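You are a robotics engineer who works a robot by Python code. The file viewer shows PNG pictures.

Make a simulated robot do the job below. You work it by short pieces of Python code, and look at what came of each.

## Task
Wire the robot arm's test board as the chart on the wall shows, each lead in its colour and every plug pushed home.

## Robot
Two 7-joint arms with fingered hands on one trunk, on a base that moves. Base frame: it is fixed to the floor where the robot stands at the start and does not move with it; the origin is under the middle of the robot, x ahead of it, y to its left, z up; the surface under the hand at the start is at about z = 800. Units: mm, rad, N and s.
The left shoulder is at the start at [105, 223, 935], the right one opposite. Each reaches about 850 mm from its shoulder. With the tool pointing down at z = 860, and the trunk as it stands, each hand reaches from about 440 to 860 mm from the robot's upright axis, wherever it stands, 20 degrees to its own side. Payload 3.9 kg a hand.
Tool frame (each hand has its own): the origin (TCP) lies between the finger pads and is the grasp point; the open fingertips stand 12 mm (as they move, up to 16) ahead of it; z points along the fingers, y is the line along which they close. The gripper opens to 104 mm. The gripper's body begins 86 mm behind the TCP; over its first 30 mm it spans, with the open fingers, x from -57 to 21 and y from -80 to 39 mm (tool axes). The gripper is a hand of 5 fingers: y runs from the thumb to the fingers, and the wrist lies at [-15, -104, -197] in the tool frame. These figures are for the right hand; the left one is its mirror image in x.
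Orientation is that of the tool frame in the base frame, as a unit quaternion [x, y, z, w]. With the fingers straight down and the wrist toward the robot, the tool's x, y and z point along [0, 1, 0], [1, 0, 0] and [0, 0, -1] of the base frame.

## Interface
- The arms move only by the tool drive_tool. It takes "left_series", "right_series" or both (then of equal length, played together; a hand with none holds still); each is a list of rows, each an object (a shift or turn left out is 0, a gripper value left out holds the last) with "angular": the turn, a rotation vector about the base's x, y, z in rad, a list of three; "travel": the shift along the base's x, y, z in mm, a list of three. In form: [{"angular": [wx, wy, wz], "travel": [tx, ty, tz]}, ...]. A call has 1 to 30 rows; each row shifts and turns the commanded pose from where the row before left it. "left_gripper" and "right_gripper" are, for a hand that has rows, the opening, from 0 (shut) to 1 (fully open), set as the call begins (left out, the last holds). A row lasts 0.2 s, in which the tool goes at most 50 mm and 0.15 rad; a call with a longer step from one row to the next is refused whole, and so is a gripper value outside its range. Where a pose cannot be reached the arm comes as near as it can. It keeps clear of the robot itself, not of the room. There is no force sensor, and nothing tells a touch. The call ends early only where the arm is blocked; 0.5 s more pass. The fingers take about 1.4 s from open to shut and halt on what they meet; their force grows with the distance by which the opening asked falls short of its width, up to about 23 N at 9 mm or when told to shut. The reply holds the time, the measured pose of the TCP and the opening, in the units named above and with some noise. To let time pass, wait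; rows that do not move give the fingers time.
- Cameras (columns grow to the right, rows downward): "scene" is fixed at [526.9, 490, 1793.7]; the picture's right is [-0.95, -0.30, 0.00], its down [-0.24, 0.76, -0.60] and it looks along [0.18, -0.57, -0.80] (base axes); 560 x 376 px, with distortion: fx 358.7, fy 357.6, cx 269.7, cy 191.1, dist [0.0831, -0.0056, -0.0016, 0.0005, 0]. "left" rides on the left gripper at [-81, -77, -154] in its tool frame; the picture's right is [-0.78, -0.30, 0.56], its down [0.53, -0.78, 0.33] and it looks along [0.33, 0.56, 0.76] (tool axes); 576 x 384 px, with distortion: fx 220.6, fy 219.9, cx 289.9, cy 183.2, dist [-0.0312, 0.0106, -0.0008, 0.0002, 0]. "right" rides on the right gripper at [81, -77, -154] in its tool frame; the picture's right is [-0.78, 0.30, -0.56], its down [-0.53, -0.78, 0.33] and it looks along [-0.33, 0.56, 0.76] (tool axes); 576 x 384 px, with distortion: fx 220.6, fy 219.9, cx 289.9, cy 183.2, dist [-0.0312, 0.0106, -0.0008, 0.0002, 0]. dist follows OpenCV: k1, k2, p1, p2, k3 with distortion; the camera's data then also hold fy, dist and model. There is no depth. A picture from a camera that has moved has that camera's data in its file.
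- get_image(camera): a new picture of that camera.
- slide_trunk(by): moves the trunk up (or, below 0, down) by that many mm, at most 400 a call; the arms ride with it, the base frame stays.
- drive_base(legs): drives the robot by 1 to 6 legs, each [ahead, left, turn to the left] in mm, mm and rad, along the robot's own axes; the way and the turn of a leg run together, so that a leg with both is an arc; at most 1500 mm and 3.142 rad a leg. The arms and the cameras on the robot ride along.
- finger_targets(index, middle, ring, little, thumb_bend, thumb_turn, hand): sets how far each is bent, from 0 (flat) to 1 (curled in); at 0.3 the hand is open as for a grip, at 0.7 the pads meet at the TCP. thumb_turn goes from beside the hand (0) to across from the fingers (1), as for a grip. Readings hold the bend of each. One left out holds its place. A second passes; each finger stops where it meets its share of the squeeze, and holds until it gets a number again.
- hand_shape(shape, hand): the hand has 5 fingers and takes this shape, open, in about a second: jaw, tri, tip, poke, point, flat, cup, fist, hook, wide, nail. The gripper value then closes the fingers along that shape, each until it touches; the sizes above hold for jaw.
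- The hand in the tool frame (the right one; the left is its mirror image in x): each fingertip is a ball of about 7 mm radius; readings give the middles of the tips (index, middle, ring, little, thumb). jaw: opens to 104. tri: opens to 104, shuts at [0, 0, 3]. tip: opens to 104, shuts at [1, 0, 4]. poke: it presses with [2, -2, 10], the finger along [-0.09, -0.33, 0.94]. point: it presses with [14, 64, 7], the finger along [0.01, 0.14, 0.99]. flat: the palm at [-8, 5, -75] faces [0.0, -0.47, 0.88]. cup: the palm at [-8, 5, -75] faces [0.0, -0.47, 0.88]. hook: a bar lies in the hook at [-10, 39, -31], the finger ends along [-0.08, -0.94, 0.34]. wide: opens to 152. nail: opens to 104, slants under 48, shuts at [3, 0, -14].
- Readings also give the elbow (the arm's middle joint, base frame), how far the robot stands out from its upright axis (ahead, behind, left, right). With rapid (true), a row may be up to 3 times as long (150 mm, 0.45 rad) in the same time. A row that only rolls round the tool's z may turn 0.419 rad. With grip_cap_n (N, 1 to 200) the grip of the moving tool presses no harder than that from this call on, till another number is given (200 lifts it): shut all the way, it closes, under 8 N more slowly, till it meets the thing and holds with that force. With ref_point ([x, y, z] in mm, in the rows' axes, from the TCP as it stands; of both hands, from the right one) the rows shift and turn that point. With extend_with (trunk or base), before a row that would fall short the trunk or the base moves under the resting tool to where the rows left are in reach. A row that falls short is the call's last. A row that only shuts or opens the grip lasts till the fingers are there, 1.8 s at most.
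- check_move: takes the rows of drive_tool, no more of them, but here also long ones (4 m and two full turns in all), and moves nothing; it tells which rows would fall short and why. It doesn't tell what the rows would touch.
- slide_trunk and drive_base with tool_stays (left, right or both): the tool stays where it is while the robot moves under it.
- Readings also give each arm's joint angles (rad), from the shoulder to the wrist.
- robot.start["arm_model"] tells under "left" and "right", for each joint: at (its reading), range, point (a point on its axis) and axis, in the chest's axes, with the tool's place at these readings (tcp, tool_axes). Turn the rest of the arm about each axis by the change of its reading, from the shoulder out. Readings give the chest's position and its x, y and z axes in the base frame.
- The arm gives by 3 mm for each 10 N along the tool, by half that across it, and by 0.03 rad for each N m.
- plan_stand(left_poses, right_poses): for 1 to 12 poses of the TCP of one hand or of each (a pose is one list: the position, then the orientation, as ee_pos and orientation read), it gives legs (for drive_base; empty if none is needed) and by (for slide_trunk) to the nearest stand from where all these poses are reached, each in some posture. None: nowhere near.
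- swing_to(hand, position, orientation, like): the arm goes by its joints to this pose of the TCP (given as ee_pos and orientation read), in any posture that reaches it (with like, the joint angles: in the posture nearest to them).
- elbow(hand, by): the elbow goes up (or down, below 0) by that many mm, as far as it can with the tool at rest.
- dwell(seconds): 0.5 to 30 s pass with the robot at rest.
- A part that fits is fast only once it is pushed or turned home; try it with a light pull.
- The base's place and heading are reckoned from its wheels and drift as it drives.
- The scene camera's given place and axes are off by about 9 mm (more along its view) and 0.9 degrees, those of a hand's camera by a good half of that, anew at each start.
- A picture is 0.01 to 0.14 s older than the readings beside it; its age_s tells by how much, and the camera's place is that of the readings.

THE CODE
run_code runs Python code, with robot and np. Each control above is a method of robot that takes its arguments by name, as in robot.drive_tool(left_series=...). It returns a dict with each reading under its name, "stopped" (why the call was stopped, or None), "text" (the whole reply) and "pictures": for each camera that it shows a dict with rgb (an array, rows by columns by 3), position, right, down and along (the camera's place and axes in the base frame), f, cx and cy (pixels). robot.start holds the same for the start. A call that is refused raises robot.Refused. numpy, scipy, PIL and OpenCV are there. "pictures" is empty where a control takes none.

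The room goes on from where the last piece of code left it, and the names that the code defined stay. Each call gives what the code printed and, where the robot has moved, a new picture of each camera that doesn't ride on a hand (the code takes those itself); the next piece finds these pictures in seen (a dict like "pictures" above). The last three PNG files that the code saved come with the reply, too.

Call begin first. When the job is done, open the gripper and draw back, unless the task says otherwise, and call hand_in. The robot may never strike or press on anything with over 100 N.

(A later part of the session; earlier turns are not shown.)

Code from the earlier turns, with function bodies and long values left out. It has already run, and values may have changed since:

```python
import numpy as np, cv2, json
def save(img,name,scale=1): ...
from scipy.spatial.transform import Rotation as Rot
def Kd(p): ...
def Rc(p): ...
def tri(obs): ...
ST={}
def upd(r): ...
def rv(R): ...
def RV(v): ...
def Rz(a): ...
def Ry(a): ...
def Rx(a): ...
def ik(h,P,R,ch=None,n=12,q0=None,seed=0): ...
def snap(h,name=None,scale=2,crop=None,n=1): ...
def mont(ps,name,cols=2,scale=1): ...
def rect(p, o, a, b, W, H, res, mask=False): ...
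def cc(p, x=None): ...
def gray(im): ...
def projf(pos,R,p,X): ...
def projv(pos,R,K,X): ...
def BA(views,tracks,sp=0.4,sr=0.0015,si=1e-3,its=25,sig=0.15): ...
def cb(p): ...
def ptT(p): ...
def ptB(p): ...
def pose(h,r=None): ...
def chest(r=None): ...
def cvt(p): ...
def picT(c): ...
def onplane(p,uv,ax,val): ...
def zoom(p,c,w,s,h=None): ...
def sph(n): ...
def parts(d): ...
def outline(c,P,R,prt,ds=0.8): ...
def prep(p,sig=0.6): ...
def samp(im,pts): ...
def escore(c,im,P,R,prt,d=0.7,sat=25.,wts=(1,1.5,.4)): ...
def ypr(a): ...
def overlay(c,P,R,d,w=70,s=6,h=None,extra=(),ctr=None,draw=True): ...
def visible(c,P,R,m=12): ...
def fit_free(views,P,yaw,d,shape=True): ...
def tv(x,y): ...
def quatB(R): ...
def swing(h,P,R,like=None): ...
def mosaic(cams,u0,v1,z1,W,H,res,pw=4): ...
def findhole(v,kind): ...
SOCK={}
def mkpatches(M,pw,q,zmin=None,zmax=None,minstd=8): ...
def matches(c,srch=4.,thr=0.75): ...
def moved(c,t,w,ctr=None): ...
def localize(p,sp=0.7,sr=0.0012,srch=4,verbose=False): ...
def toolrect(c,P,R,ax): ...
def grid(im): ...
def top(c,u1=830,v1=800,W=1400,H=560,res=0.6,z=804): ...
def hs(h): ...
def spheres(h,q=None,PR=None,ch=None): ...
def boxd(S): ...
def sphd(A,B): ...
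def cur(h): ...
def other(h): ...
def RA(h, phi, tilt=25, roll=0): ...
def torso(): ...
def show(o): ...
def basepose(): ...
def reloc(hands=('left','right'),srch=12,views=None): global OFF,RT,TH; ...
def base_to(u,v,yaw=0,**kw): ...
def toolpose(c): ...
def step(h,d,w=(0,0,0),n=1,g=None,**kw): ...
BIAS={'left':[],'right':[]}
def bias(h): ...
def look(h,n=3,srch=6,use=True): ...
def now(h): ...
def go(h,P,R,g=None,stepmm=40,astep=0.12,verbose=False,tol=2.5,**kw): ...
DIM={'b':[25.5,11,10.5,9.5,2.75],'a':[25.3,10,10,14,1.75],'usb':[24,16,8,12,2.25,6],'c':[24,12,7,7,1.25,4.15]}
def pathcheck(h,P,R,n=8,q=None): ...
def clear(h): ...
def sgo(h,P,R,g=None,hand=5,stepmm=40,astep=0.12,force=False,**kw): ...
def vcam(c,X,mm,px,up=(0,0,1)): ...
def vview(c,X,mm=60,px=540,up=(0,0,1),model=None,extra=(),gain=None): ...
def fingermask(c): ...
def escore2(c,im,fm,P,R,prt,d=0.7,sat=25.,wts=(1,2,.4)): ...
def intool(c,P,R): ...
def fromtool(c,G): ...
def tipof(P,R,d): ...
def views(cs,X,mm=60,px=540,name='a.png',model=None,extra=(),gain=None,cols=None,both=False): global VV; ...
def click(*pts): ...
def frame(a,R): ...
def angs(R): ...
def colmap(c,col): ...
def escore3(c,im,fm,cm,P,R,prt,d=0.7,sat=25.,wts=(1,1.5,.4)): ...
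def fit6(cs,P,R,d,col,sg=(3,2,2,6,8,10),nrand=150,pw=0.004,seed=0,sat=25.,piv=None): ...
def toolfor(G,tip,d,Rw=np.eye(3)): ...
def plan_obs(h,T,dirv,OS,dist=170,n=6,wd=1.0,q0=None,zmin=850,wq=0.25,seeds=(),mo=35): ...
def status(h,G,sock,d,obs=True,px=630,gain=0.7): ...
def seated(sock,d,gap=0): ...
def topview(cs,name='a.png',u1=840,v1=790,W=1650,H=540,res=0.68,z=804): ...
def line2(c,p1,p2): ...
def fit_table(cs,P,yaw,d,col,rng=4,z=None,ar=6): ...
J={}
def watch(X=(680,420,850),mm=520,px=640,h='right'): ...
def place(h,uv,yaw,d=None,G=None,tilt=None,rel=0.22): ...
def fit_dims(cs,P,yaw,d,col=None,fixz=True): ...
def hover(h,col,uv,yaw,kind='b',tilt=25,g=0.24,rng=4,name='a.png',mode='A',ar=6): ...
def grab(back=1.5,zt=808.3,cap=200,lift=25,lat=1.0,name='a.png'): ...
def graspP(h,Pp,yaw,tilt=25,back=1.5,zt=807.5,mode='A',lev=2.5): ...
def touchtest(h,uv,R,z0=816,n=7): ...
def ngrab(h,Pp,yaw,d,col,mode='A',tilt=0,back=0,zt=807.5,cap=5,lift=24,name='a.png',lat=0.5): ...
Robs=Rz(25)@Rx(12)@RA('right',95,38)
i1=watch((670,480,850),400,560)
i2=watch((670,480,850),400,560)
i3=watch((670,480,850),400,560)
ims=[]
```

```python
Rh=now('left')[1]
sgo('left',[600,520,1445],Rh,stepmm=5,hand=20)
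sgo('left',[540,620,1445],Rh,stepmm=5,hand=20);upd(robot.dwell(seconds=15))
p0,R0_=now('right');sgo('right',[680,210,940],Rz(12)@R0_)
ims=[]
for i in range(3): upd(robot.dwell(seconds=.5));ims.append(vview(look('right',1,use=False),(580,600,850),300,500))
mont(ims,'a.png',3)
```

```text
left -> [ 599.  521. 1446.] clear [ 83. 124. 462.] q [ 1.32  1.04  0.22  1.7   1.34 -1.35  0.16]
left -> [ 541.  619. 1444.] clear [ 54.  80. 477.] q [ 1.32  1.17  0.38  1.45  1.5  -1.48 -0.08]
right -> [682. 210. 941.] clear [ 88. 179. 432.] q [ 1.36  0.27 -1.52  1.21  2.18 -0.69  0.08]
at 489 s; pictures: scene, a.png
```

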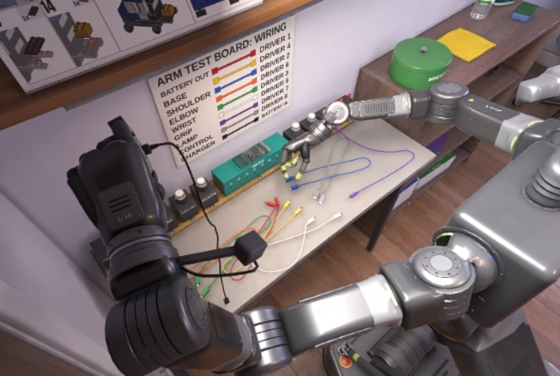

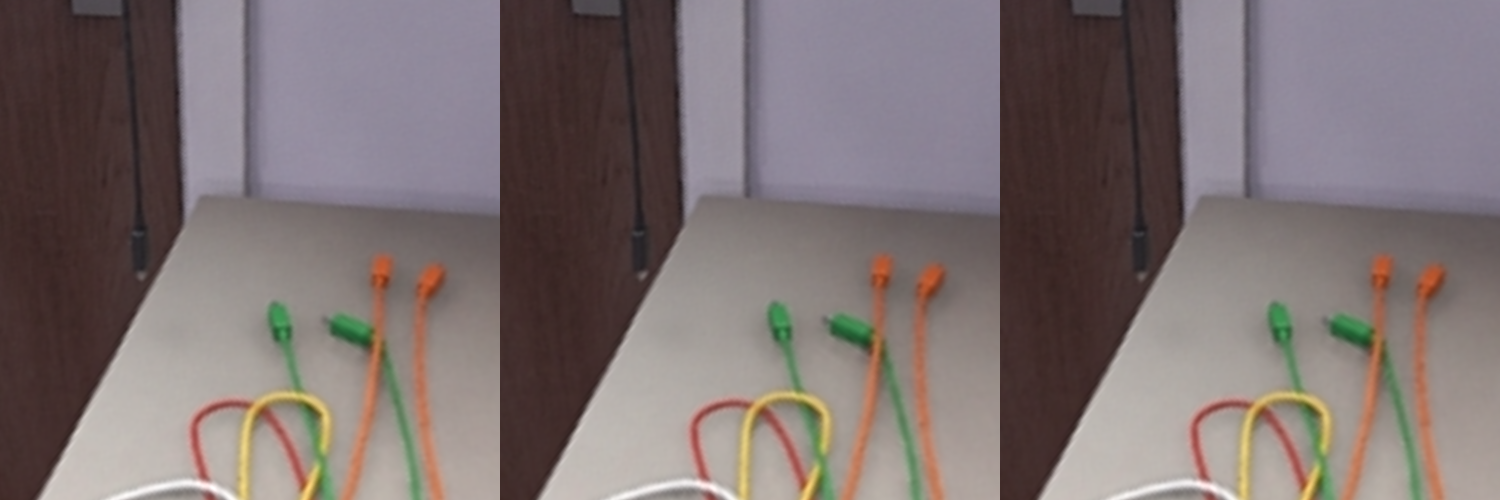

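```python
c=look('right',1,use=False);v,_=vcam(c,(580,600,850),300,500);Sx=cc(snap('scene'))
X,e=tri([(v,(141,277)),(Sx,(226.5,304))]);print(X,e,now('left')[0])
p0=now('left')[0];dv_=np.array([565,635,815])-X;print(dv_)
sgo('left',p0+[dv_[0],dv_[1],0],Rh,stepmm=3,hand=15);upd(robot.dwell(seconds=10))
sgo('left',p0+dv_,Rh,stepmm=4,hand=15);upd(robot.dwell(seconds=3));i1=watch((580,650,830),300,500)
step('left',[0,0,-16],n=5);i2=watch((580,650,830),300,500)
step('left',[5,22,-30],n=10);i3=watch((580,650,830),300,500)
mont([i1,i2,i3],'a.png',3);print(now('left')[0],clear('left'))
```

```text
[514.581 572.966 838.31 ] [array([-7.8,  2.9]), array([-1.6, -0.9])] [ 541.771  618.911 1443.675]
[ 50.419  62.034 -23.31 ]
Traceback (most recent call last):
  File "code70", line 5, in <module>
    sgo('left',p0+[dv_[0],dv_[1],0],Rh,stepmm=3,hand=15);upd(robot.dwell(seconds=10))
    ~~~^^^^^^^^^^^^^^^^^^^^^^^^^^^^^^^^^^^^^^^^^^^^^^^^^
  File "code32", line 15, in sgo
    if not force and (pc['hand']<hand or pc['arm']<5 or pc['oth']<10): raise RuntimeError('path %s %s'%(h,pc))
                                                                       ^^^^^^^^^^^^^^^^^^^^^^^^^^^^^^^^^^^^^^^
RuntimeError: path left {'ik': np.float64(0.001790568572735151), 'hand': np.float64(-8.30519529739729), 'arm': np.float64(32.24822447758095), 'oth': np.float64(427.22521953018725), 'q': array([ 1.604,  1.131,  0.126,  1.061,  1.465, -1.446, -0.364])}
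at 489 s; pictures: none, as the robot has not moved
```

```python
Rh=Ry(-62)@RA('left',-90,-3)
sgo('left',p0+[dv_[0],dv_[1]-10,0],Rh,stepmm=3,astep=.02,hand=15);upd(robot.dwell(seconds=12))
c=look('right',1,use=False);Sx=cc(snap('scene'))
VV=[vcam(x,(560,620,850),200,500)[0] for x in(c,Sx)];views([c,Sx],(560,620,850),200,500)
```

```text
left at [ 588.9  672.4 1441.8] err [ 3.3 -1.4  1.9] [-0.2  0.2  0.2] q [1.3, 1.206, 0.223, 1.485, 1.22, -1.271, -0.192] elb [ 319.  605. 1154.]
left -> [ 589.  672. 1442.] clear [ 78.  99. 435.] q [ 1.3   1.21  0.22  1.48  1.22 -1.27 -0.19]
at 507 s; pictures: scene, a.png
```

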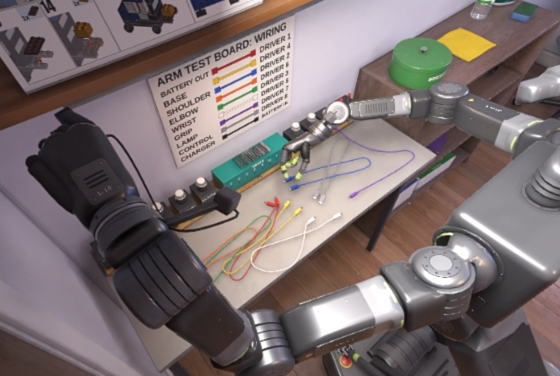

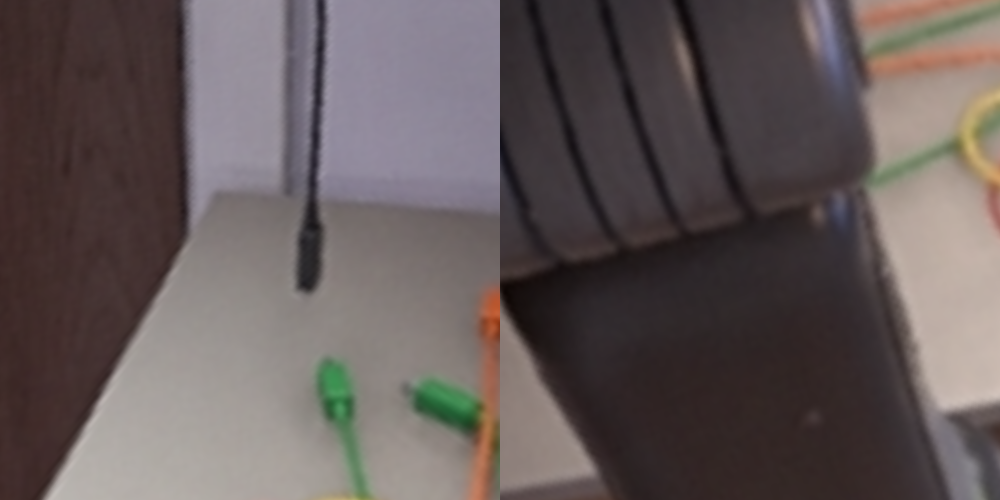

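```python
step('left',[-22,10,-15],n=12);upd(robot.dwell(seconds=5))
step('left',[0,0,-18],n=6);i1=watch((580,650,830),260,500)
step('left',[0,25,-25],n=10);i2=watch((580,650,830),260,500)
step('left',[10,25,-45],n=10);i3=watch((580,650,830),260,500)
mont([i1,i2,i3],'a.png',3);print(now('left')[0],clear('left'))
```

```text
[ 577.59   731.771 1341.194] [ 18.  56. 425.]
at 523 s; pictures: scene, a.png
```

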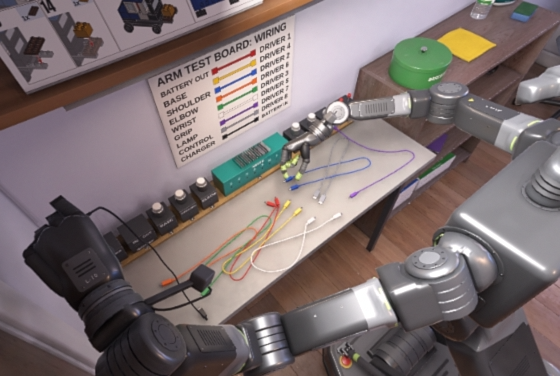

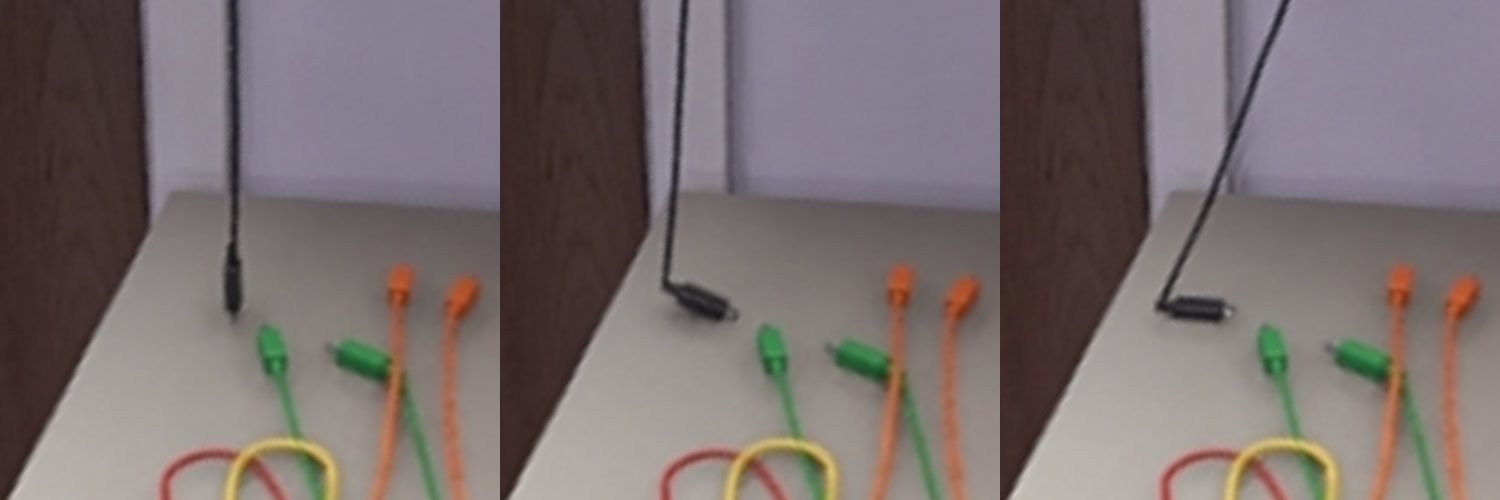

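```python
sgo('left',[590,725,1240],Ry(-50)@RA('left',-90,-5),stepmm=10,hand=12)
sgo('left',[690,725,1120],Ry(-30)@RA('left',-90,-5),stepmm=12,hand=12);i1=watch((660,650,830),400,500)
sgo('left',[750,715,1020],Ry(-22)@RA('left',-90,-5),stepmm=12,hand=12);i2=watch((660,650,830),400,500)
sgo('left',[765,630,930],Ry(-15)@RA('left',-110,0),stepmm=12,hand=12);i3=watch((660,650,830),400,500)
mont([i1,i2,i3],'a.png',3)
G=J['G'];R=Rz(0)@G[1].T;print(pathcheck('left',np.array([750,545,825])-R@G[0],R))
```

```text
left -> [ 590.  724. 1239.] clear [ 34.  72. 420.] q [ 0.7   0.91  0.89  1.62  1.09 -1.47 -0.5 ]
left -> [ 690.  726. 1119.] clear [ 31.  70. 413.] q [ 0.75  0.92  0.5   1.34  0.95 -1.36 -0.54]
left -> [ 750.  715. 1021.] clear [ 41.  78. 389.] q [ 0.81  0.82  0.32  1.13  0.85 -1.22 -0.59]
left -> [765. 629. 929.] clear [ 67. 105. 351.] q [ 0.78  0.73  0.22  1.04  1.   -1.3  -0.89]
{'ik': np.float64(31.197798623705417), 'hand': np.float64(9.55103234907574), 'arm': np.float64(106.61768712455796), 'oth': np.float64(263.1259746899014), 'q': array([ 1.279,  0.551, -0.219,  0.129,  0.935, -1.622, -2.116])}
at 533 s; pictures: scene, a.png
```

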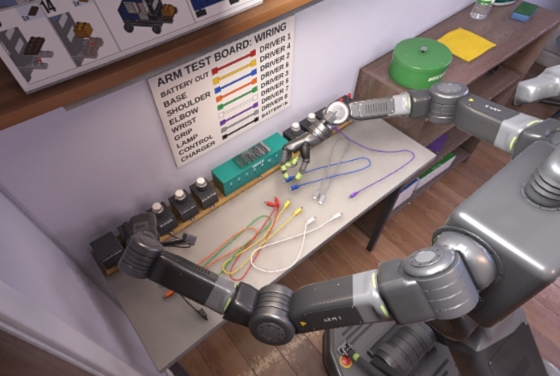

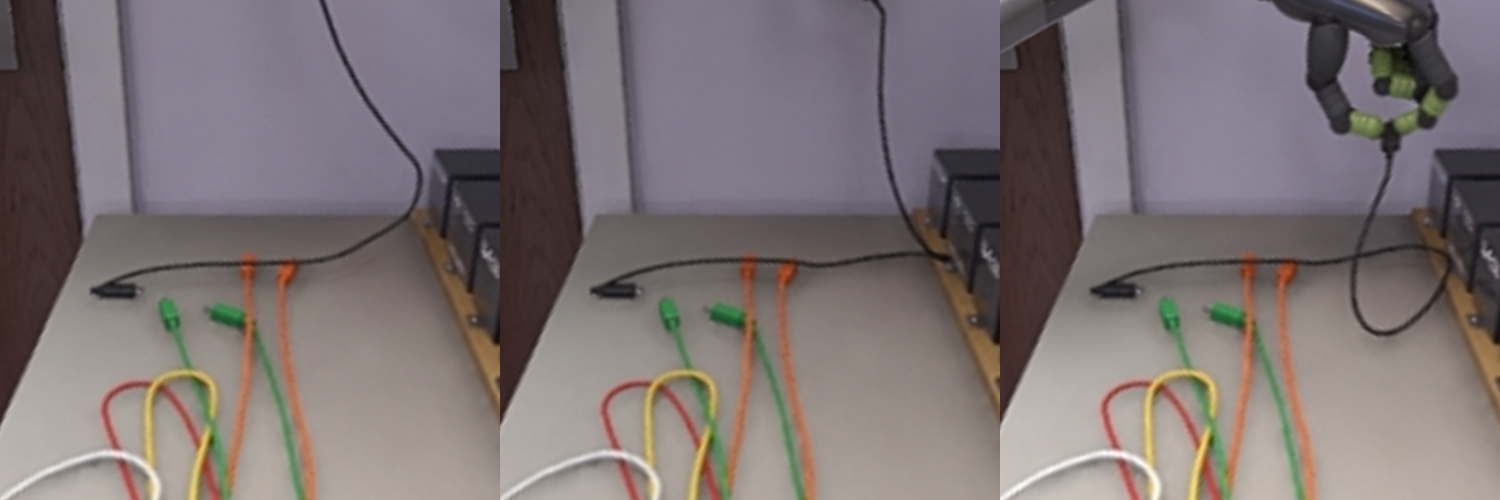

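```python
sgo('right',[670,20,970],RA('right',95,30))
sgo('left',[750,560,900],Ry(-8)@RA('left',-130,0),stepmm=12)
base_to(200,190,tool_stays='left');BIAS['left'].clear();BIAS['right'].clear();reloc();print(clear('left'),ptT(ST['left_elbow']))
print(pathcheck('left',np.array([745,520,825])-R@G[0],R))
place('left',(745,520),-3)
c=look('left');topview([c,look('right')]);
```

```text
right -> [670.  20. 971.] clear [158. 208. 406.] q [ 1.95  0.75 -2.09  2.    0.99 -0.58  1.73]
left -> [751. 560. 901.] clear [ 64. 142. 399.] q [ 0.81  0.68  0.12  1.04  1.05 -1.5  -1.07]
reloc [39, 86] shift [-0.206 -2.458] mrad -1.8 med 0.04
base [193.292 193.698  -0.036]
[ 64.  98. 391.] [389.497 591.914 947.9  ]
{'ik': np.float64(0.004281913629882618), 'hand': np.float64(5.5966517438116625), 'arm': np.float64(99.73405715112025), 'oth': np.float64(345.1038392951148), 'q': array([ 0.983,  0.498, -0.328,  0.739,  1.2  , -1.722, -1.659])}
left -> [749. 519. 818.] clear [  7. 117. 344.] q [ 1.    0.47 -0.27  0.72  1.13 -1.77 -1.71]
at 551 s; pictures: scene, a.png
```

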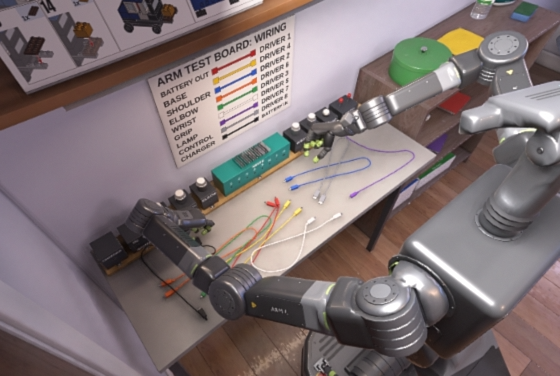

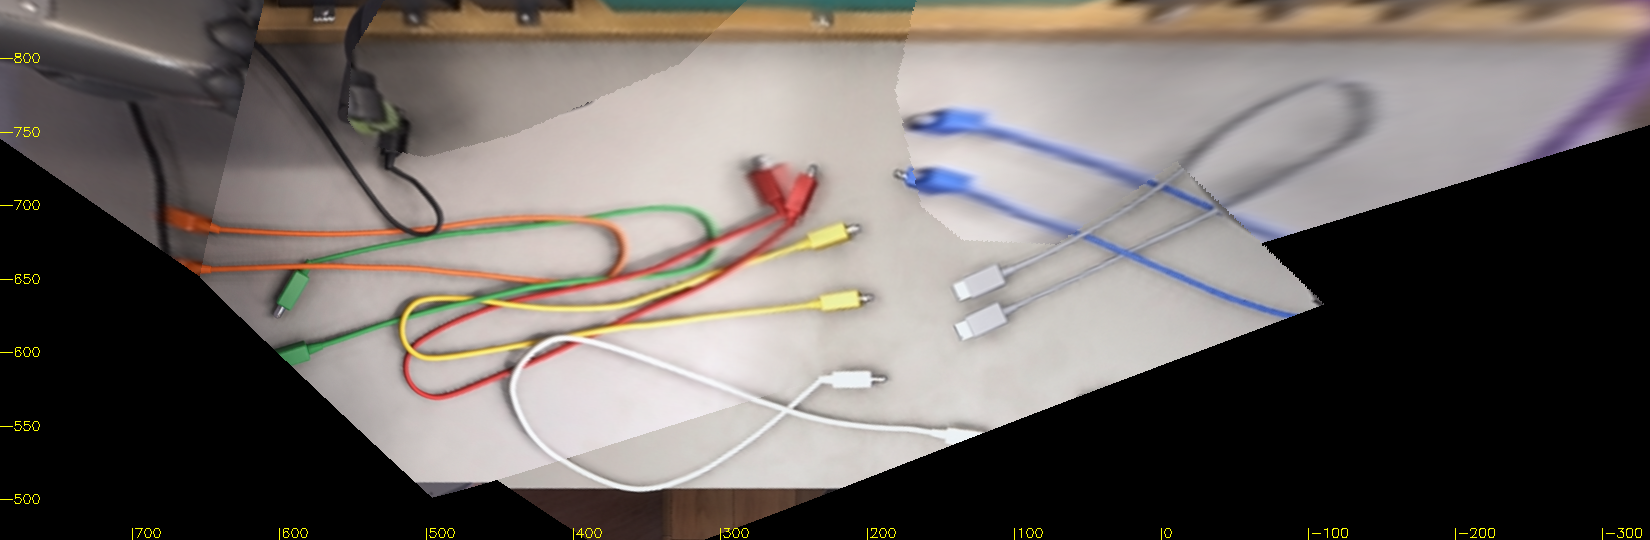

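```python
sgo('left',[700,520,920],RA('left',-130,5));sgo('left',[690,540,920],RA('left',-70,20));look('left')
def nhover(h,col,uv,yaw,kind,tilt=20,g=0.23,rng=6,ar=10,mode='A',name='a.png'):
    d=DIM[kind];Pp=np.array([uv[0],uv[1],800+d[2]/2]);R=RA(h,yaw+(0 if mode=='A' else 180),tilt);ax=Rz(yaw)[:,0]*(1 if mode=='A' else -1)
    P=Pp+[0,0,4]-R@[0,0,-14.8]
    sgo(h,P-ax*60+[0,0,70],R,g=g);c1=look(h)
    go(h,P-ax*30+[0,0,28],R,stepmm=20);c2=look(h)
    Pp,yaw=fit_table([c1,c2],Pp,yaw,d,col,rng,ar=ar);print('matches',c1['nm'],c2['nm'],'bias',bias(h).round(1),'clear',clear(h))
    J.clear();J.update(h=h,col=col,d=d,Pp=Pp,yaw=yaw,tilt=tilt,cs=[c1,c2],mode=mode)
    views([c1,c2],Pp,mm=80,px=420,model=(Pp,Rz(yaw),d,(255,0,255)),name=name,gain=.7 if col=='black' else None)
nhover('left','black',(745,520),-3,'c')
```

```text
left -> [702. 520. 919.] clear [100. 101. 353.] q [ 0.63  0.58  0.05  1.6   1.03 -1.72 -0.51]
left -> [690. 540. 921.] clear [110. 113. 325.] q [ 0.41  0.42  0.26  1.94  0.53 -1.66  0.41]
left -> [691. 523. 864.] clear [ 54.  86. 242.] q [ 0.42  0.15 -0.09  1.88 -0.5  -1.88  1.45]
plug [748.4 523. ] yaw -8.2 score 0.39
matches 24 24 bias [-0.3 -0.   1.3] clear [ 11.  74. 227.]
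at 562 s; pictures: scene, a.png
```

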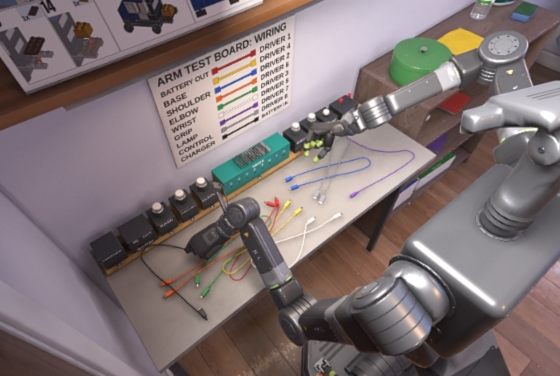

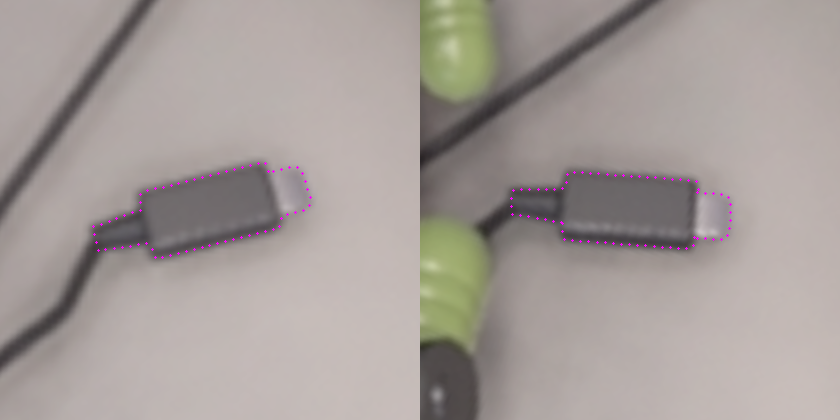

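```python
ngrab('left',J['Pp'],J['yaw'],DIM['c'],'black','A',tilt=20,back=2,zt=807.5)
step('left',[0,0,0],g=0,grip_cap_n=10);step('left',[0,0,0],g=0,grip_cap_n=200);upd(robot.dwell(seconds=1));print(ST['left_width'])
```

```text
tips [[749.4, 543.2, 810.0], [743.3, 505.7, 810.5]]
width 9.3 [-3.6, 9.1, -13.8] [-3.0, -14.0, -16.2]
width 8.5 [-3.9, 10.5, -13.3] [-3.6, -13.9, -15.5]
7.4
at 570 s; pictures: scene, a.png
```

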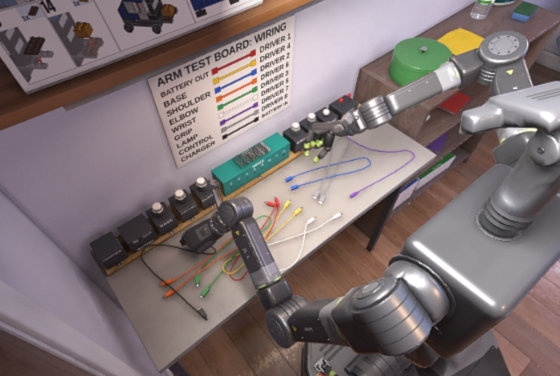

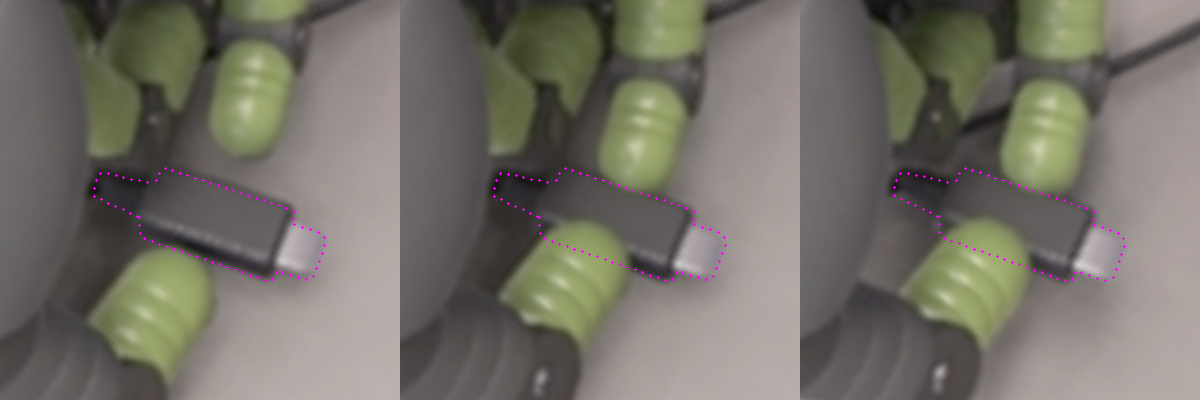

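```python
def station(pos,phi,dist=140,dirv=None,n=2,zmin=850):
    h=J['h'];o=other(h);G=J['G'];d=J['d'];R=Rz(phi)@G[1].T;P=np.array(pos,float)-R@G[0]
    sgo(h,P,R,stepmm=20,astep=.1)
    sg=1 if h=='right' else -1
    ob=plan_obs(o,np.array(pos)+Rz(phi)@[12,0,0],dirv or [-.5,.82*sg,.28],cur(h),dist=dist,zmin=zmin,n=n,seeds=[[0.47,0.56,-0.63,1.73,0.8,-0.38,-0.37]],wq=.3)[0];show(ob)
    sgo(o,ob['P'],ob['R']);upd(robot.dwell(seconds=1));measure()
def measure(fit=True,name='a.png'):
    h=J['h'];o=other(h);d=J['d'];cO=look(o,6);cH=look(h,6);print('matches',cO['nm'],cH['nm'],'width',ST[h+'_width'])
    P0,R0_=fromtool(cH,J['G']);Pf,Rf=fit6([cO,cH],P0,R0_,d,J['col']) if fit else (P0,R0_)
    J.update(cO=cO,cH=cH,Pf=Pf,Rf=Rf);print('tip',tipof(Pf,Rf,d).round(2),angs(Rf));shown(name)
def shown(name='a.png',both=True,px=480):
    views([J['cO'],J['cH']],J['Pf']+J['Rf']@[5,0,0],mm=48,px=px,model=(J['Pf'],J['Rf'],J['d'],(255,255,0) if J['col'] not in('white','yellow','grey') else (255,0,255)),gain=.65 if J['col']=='black' else None,both=both,name=name,cols=2)
def accept():
    J['G']=intool(J['cH'],J['Pf'],J['Rf']);J['ref']=J['cH']
sgo('left',now('left')[0]+[-30,0,30],now('left')[1],stepmm=15)
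station((690,440,880),-85)
```

```text
left -> [719. 525. 847.] clear [ 35.  83. 243.] q [ 0.44  0.24 -0.15  1.79 -0.37 -1.78  1.5 ]
left -> [692. 439. 872.] clear [ 61. 119. 260.] q [ 0.36  0.57 -0.11  1.93  0.7  -1.38  0.53]
cost 0.2 D 144 env 30 oth 53 q [ 1.45 -0.01 -1.96  1.13 -0.14 -0.24  1.37] P [784. 386. 866.] cam [617. 311. 920.] uv [235. 108.]
right -> [784. 387. 865.] clear [ 31. 157.  54.] q [ 1.46 -0.   -1.97  1.15 -0.15 -0.24  1.39]
matches 20 6 width 6.0
fit6 d [-0.4 -0.6  0.2 -0.   5.   2.5] scores [0.365 0.364 0.364]
tip [690.62 421.59 878.74] [-85.3   5.    2.3]
at 581 s; pictures: scene, a.png
```

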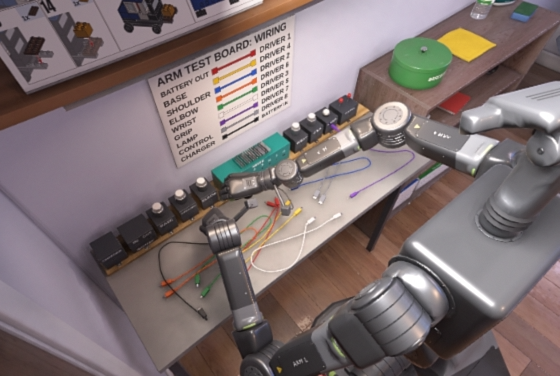

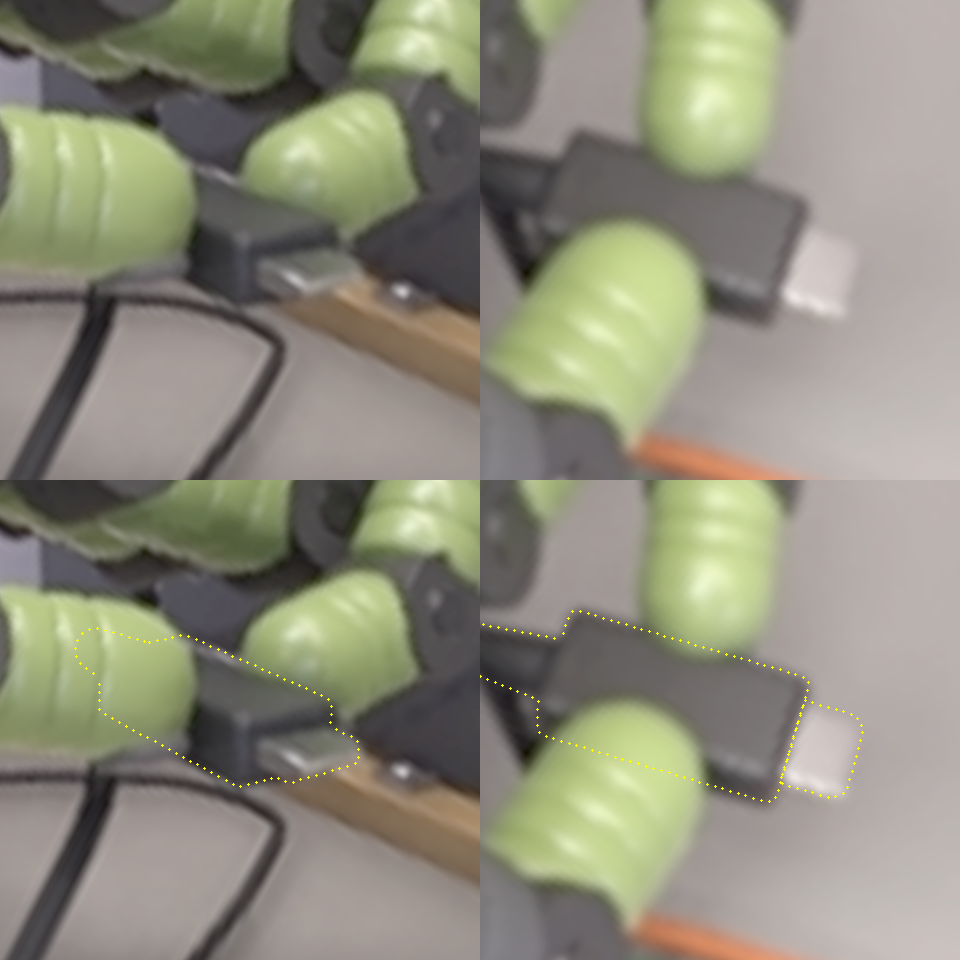

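```python
def reframe(c,cfrom,cto):
    # camera c, seen relative to the holder's tool at cfrom, carried to the tool pose cto
    Rw=cto['Rt']@cfrom['Rt'].T;q=dict(c);q['position']=Rw@(c['position']-cfrom['Pt'])+cto['Pt'];q['right'],q['down'],q['along']=(Rw@Rc(c)).T;return q
def multi(pos,phis,pairs):
    h=J['h'];o=other(h);G=J['G']
    for phi,dz in phis:
        R=Rz(phi)@G[1].T;sgo(h,np.array(pos)+[0,0,dz]-R@G[0],R,stepmm=20,astep=.1);upd(robot.dwell(seconds=.5));pairs.append((look(o,6),look(h,6)));print(pairs[-1][0]['nm'],pairs[-1][1]['nm'])
    return pairs
def mfit(pairs,start=None,**kw):
    cH=pairs[-1][1];cs=[reframe(a,b,cH) for a,b in pairs]+[cH];d=J['d']
    P0,R0_=fromtool(cH,start or J['G']);Pf,Rf=fit6(cs,P0,R0_,d,J['col'],**kw);J.update(cH=cH,Pf=Pf,Rf=Rf,cs=cs)
    g=intool(cH,Pf,Rf);print('tip in tool',tipof(*g,d).round(2),'turn from G',angs(J['G'][1].T@g[1]))
    views(cs,Pf+Rf@[8,0,0],mm=42,px=420,model=(Pf,Rf,d,(255,255,0) if J['col'] not in('white','yellow','grey') else (255,0,255)),gain=.65 if J['col']=='black' else None,both=True)
g0=intool(J['cH'],J['Pf'],J['Rf']);print(tipof(*g0,J['d']))
pairs=multi((690,440,880),[(-118,15),(-62,10)],[(J['cO'],J['cH'])]);mfit(pairs,g0,sg=(1.5,1,1,3,5,4))
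```

```text
[-19.61   -2.6    -0.539]
left -> [692. 438. 886.] clear [76. 86. 30.] q [ 0.55  0.65 -0.18  1.66  1.2  -1.44 -0.08]
22 13
left -> [691. 440. 882.] clear [ 72. 127.  63.] q [ 0.35  0.5  -0.18  2.06  0.32 -1.53  0.96]
22 17
fit6 d [ 0.1 -0.6  0.6  0.1 -0.1  0.8] scores [0.326 0.326 0.326]
tip in tool [-20.01  -3.2   -1.04] turn from G [0.1 5.  3.3]
at 588 s; pictures: scene, a.png
```

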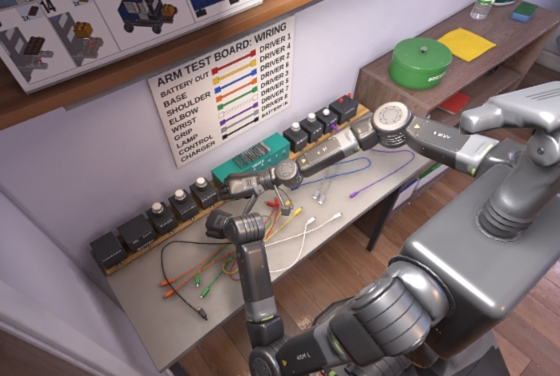

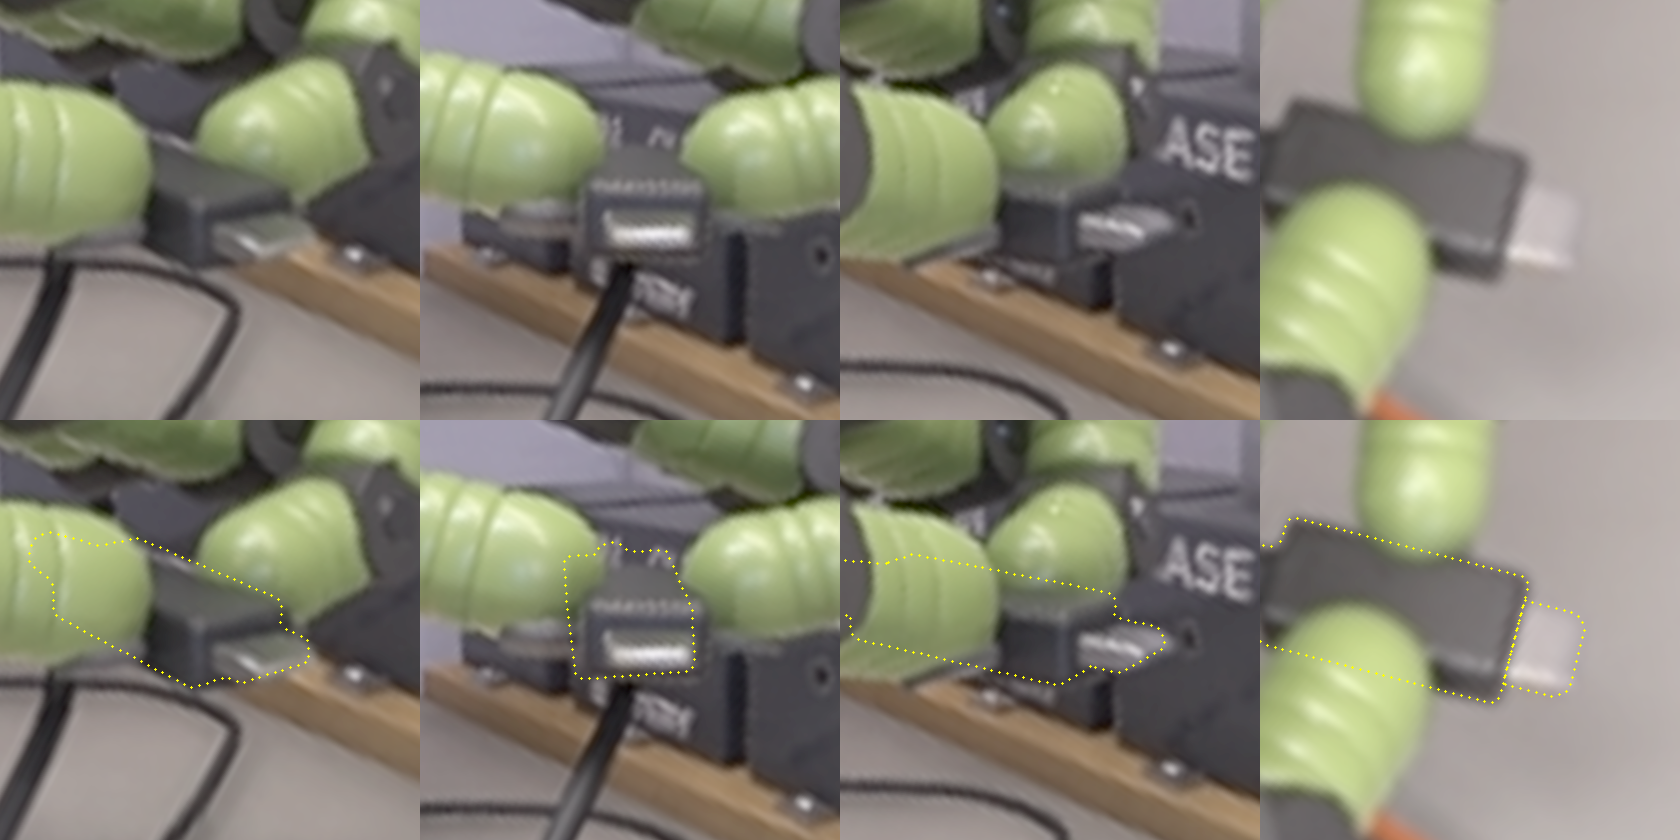

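```python
def setang(pitch=None,roll=None,yaw=None):
    d=J['d'];t=tipof(J['Pf'],J['Rf'],d);a=Rot.from_matrix(J['Rf']).as_euler('ZYX',degrees=True)
    for i,v in enumerate((yaw,pitch,roll)):
        if v is not None:a[i]=v
    J['Rf']=ypr(a);J['Pf']=t-J['Rf']@[d[0]/2+d[3],0,0]
print(angs(J['Rf']));setang(4,-.5);accept()
sgo('right',[720,250,930],now('right')[1]);sgo('right',[670,100,970],RA('right',95,30))
def tipnow():
    Pt,Rt=now(J['h']);return tipof(*fromtool(dict(Pt=Pt,Rt=Rt),J['G']),J['d'])
def approach(sock,roll=0,gaps=((-75,12),(-55,0),(-40,0)),pitch=0,yaw=0):
    h=J['h'];J['sock']=sock;J['Rw']=Rz(yaw)@Ry(pitch)@Rx(roll);BIAS[h][:]=BIAS[h][-2:]
    for i,(g,dz) in enumerate(gaps):
        P,R=toolfor(J['G'],SOCK[sock]+[g,0,dz],J['d'],J['Rw'])
        if i==0: sgo(h,P,R,stepmm=22,astep=.1)
        else: go(h,P,R,stepmm=10)
        c=look(h,4);print('gap',g,'matches',c['nm'],'bias',BIAS[h][-1].round(1) if c['nm']>=10 else None)
def aim(gap,off=(0,0),n=2,stepmm=8):
    h=J['h'];P,R=toolfor(J['G'],SOCK[J['sock']]+[gap,off[0],off[1]],J['d'],J['Rw'])
    for i in range(n):
        e=go(h,P,R,stepmm=stepmm)
        if np.abs(e).max()<.5: break
    print('tip',(tipnow()-SOCK[J['sock']]).round(1))
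approach('IN');aim(-8);print(clear('left'),ST['left_joint angles'],ptT(ST['left_elbow']))
c=look('left',6,use=False);print(c['nm']);save(c['rgb'],'b.png',1.6)
views([c],SOCK['IN']+[-14,0,0],mm=80,px=720,model=(*fromtool(c,J['G']),J['d'],(255,255,0)),extra=[SOCK['IN']],gain=.6)
```

```text
[-62.4   5.    3.5]
right -> [721. 251. 929.] clear [105. 207. 109.] q [ 1.68  0.46 -2.04  1.8  -0.14 -0.39  1.38]
right -> [668. 100. 970.] clear [157. 228. 258.] q [ 1.99  0.84 -2.16  2.06  0.99 -0.54  1.69]
left -> [734. 674. 851.] clear [ 39.  94. 400.] q [ 0.47  0.42  0.05  1.61 -0.24 -1.58  1.5 ]
gap -75 matches 18 bias [-0.7 -1.4 -0.7]
gap -55 matches 17 bias [-1.3 -0.5  0.2]
gap -40 matches 9 bias None
tip [-8.4 -0.7 -0.3]
[ 15.  86. 392.] [0.674, 0.382, -0.035, 1.269, -0.281, -1.445, 1.55] [415.528 535.922 931.3  ]
0
at 602 s; pictures: scene, b.png, a.png
```

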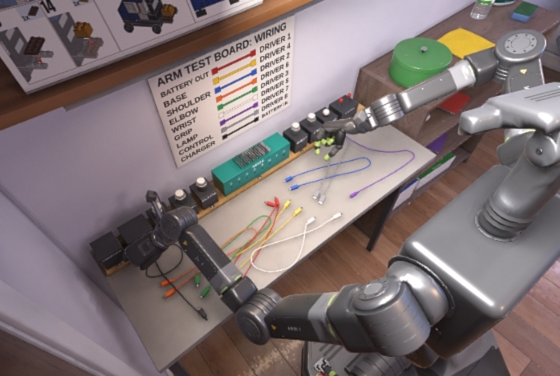

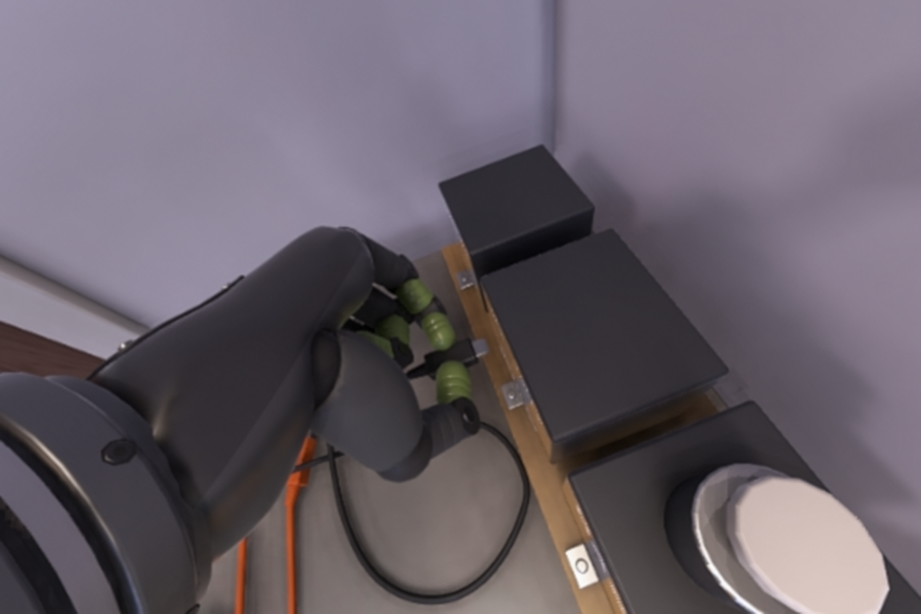

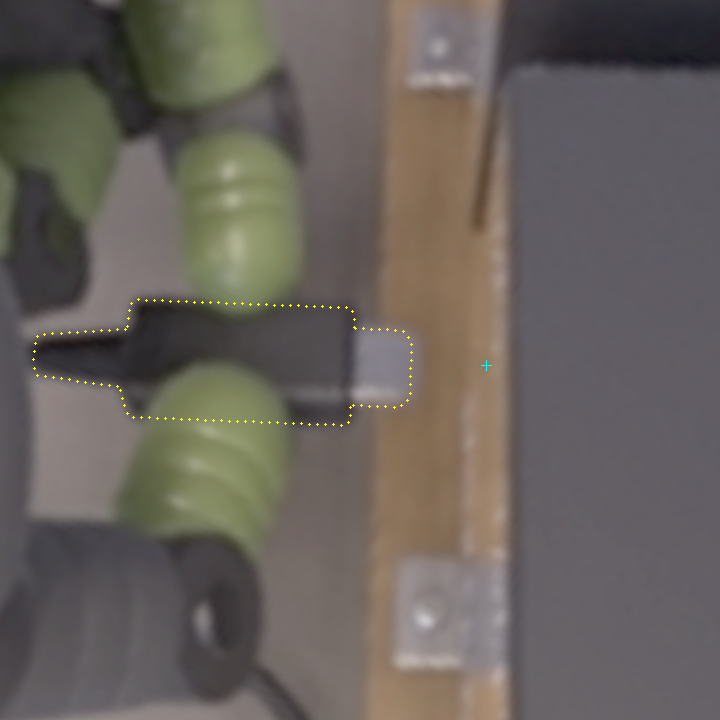

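```python
def slip(c,ref=None):
    # shift of the plug in the hand picture since the reference, mm along the plug and across
    ref=ref or J['ref'];G=J['G'];d=J['d'];out=[]
    for x in(ref,c):
        P,R=fromtool(x,G);v=x['position']-P;v/=np.linalg.norm(v);a=R[:,0];b=np.cross(v,a);b/=np.linalg.norm(b)
        out.append(rect(x,P-a*30-b*15,a,b,300,150,.2))
    return out
def stat(obs=False,name='a.png',gain=.65):
    h=J['h'];c=look(h,5,use=False);P,R=fromtool(c,J['G']);d=J['d'];s=SOCK[J['sock']]
    print('tip-sock',(tipof(P,R,d)-s).round(1),angs(R),'w',ST[h+'_width'],ST[h+'_fingertips'][0],ST[h+'_fingertips'][4])
    cs=[c]+([look(other(h),5,use=False)] if obs else [])
    views(cs,s+[-16,0,0],mm=56,px=560,model=(P,R,d,(255,255,0) if J['col'] not in('white','yellow','grey') else (255,0,255)),extra=[s],gain=gain,name=name);return c
aim(-2.5,stepmm=3)
step('left',[6,0,0],n=6);c=stat()
```

```text
tip [-1.8 -1.4 -1.2]
tip-sock [2.5 0.1 0.4] [ 0.  -0.5 -0. ] w 5.8 [-3.4, 9.8, -12.7] [-1.8, -13.4, -15.0]
at 605 s; pictures: scene, a.png
```

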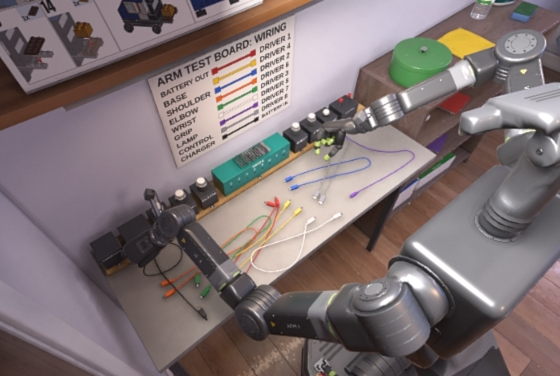

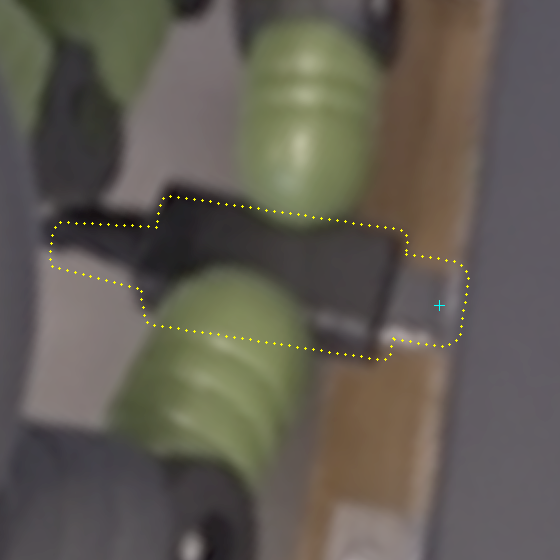

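```python
step('left',[-4,0,0],n=3);step('left',[-45,0,0],n=5);c=look('left',5)
i1=vview(c,fromtool(c,J['G'])[0]+[5,0,0],50,500,model=(*fromtool(c,J['G']),J['d'],(255,255,0)),gain=.65)
save(i1,'a.png')
base_to(200,340,tool_stays='left');BIAS['left'].clear();BIAS['right'].clear();reloc();print(clear('left'),ptT(ST['left_elbow']),ST['left_joint angles'])
Pi,Ri=toolfor(J['G'],SOCK['IN']+[5,0,0],J['d']);s=ik('left',Pi,Ri,n=1,q0=ST['left_joint angles']);print(s)
OS=np.r_[spheres('left',s[0][1]),cur('left')]
OB=plan_obs('right',SOCK['IN']+[-5,0,0],[-.33,-.93,.12],OS,dist=200,wd=2.5,n=10,zmin=838,wq=.1,mo=30,seeds=[[0.95,0.25,-0.93,0.99,-0.02,0.4,0.09],[0.48,-0.02,-0.4,1.34,1.51,-1.21,2.03]])
for o in OB[:6]: show(o)
```

```text
reloc [14, 87] shift [-0.303 -2.641] mrad 1.1 med 0.06
reloc [15, 85] shift [ 0.01  -0.045] mrad -0.2 med 0.06
base [203.722 334.365   0.246]
[ 28.  68. 252.] [391.64  619.538 885.4  ] [0.531, 0.19, -0.182, 1.609, -0.461, -1.724, 1.67]
[(np.float64(0.4015056433615585), array([ 0.671,  0.115, -0.134,  1.357, -0.52 , -1.606,  1.657]), array([432.05 , 594.746, 910.796]))]
cost 1.1 D 233 env 30 oth 30 q [ 1.1  -0.18 -1.22  0.52  0.52  0.64 -0.41] P [887. 526. 971.] cam [738. 454. 875.] uv [59. 59.]
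cost 1.2 D 232 env 29 oth 29 q [ 1.11 -0.19 -1.21  0.49  0.49  0.66 -0.4 ] P [887. 528. 972.] cam [740. 454. 875.] uv [60. 57.]
cost 1.2 D 235 env 30 oth 30 q [ 1.09 -0.16 -1.18  0.55  0.46  0.59 -0.39] P [887. 526. 970.] cam [737. 452. 878.] uv [68. 60.]
cost 1.3 D 234 env 30 oth 30 q [ 1.06 -0.19 -1.05  0.52  0.27  0.62 -0.32] P [886. 525. 972.] cam [738. 452. 876.] uv [59. 59.]
cost 1.8 D 243 env 30 oth 30 q [ 1.01 -0.15 -0.96  0.65  0.1   0.49 -0.27] P [884. 521. 968.] cam [733. 445. 879.] uv [80. 59.]
cost 2.0 D 244 env 30 oth 29 q [ 1.06 -0.11 -1.17  0.68  0.48  0.51 -0.44] P [882. 518. 969.] cam [731. 445. 879.] uv [75. 60.]
at 611 s; pictures: scene, a.png
```

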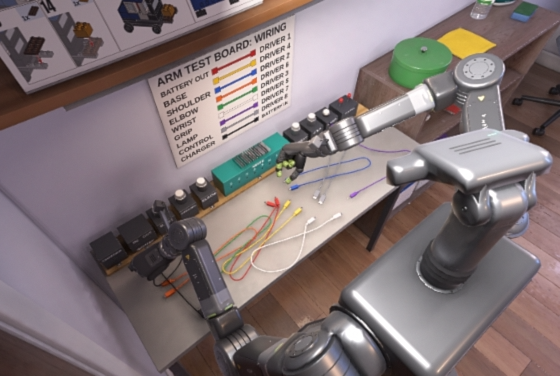

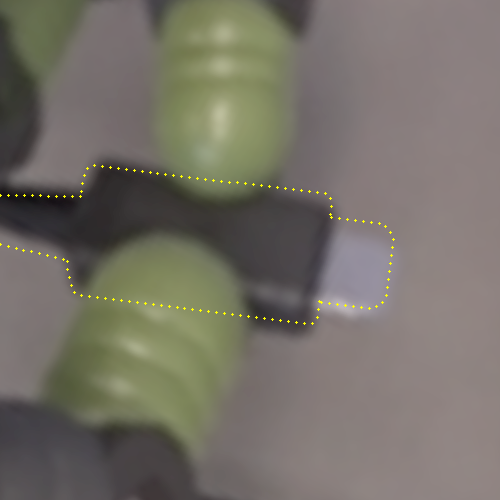

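```python
ob=OB[4]
sgo('right',[730,330,980],RV(rv(ob['R']@now('right')[1].T)*.6)@now('right')[1]);sgo('right',[810,450,975],ob['R']);sgo('right',ob['P']+[-6,-6,3],ob['R'],stepmm=15)
# new guess of the grasp: 7 deg more droop about the pinch
G=J['G'];pv=np.array(ST['left_fingertips'])[[0,4]].mean(0);Rw=RV(G[1][:,1]*np.radians(7));J['G']=(pv+Rw@(G[0]-pv),Rw@G[1])
look('left');aim(-40);look('left');aim(-9);upd(robot.dwell(seconds=1))
cO=look('right',8);cH=look('left',8,use=False);print(cO['nm'],cH['nm'],clear('left'),clear('right'))
save(cO['rgb'],'b.png',1.6)
P,R=fromtool(cH,J['G']);views([cO,cH],SOCK['IN']+[-14,0,0],mm=50,px=600,model=(P,R,J['d'],(255,255,0)),extra=[SOCK['IN']],gain=.6,both=True)
```

```text
right -> [730. 330. 981.] clear [124. 202. 170.] q [ 1.55  0.67 -1.96  2.04 -0.5  -0.85  1.78]
right -> [810. 451. 974.] clear [ 53. 121.  70.] q [ 1.41  0.26 -1.98  1.35 -1.4  -0.81  2.  ]
right -> [877. 516. 971.] clear [ 34. 104.  51.] q [ 1.36 -0.06 -1.97  0.78 -1.57 -0.75  2.36]
tip [-40.1   0.4  -0.2]
tip [-8.1  0.4  0.9]
21 0 [13. 64. 46.] [ 33. 103.  46.]
at 625 s; pictures: scene, b.png, a.png
```

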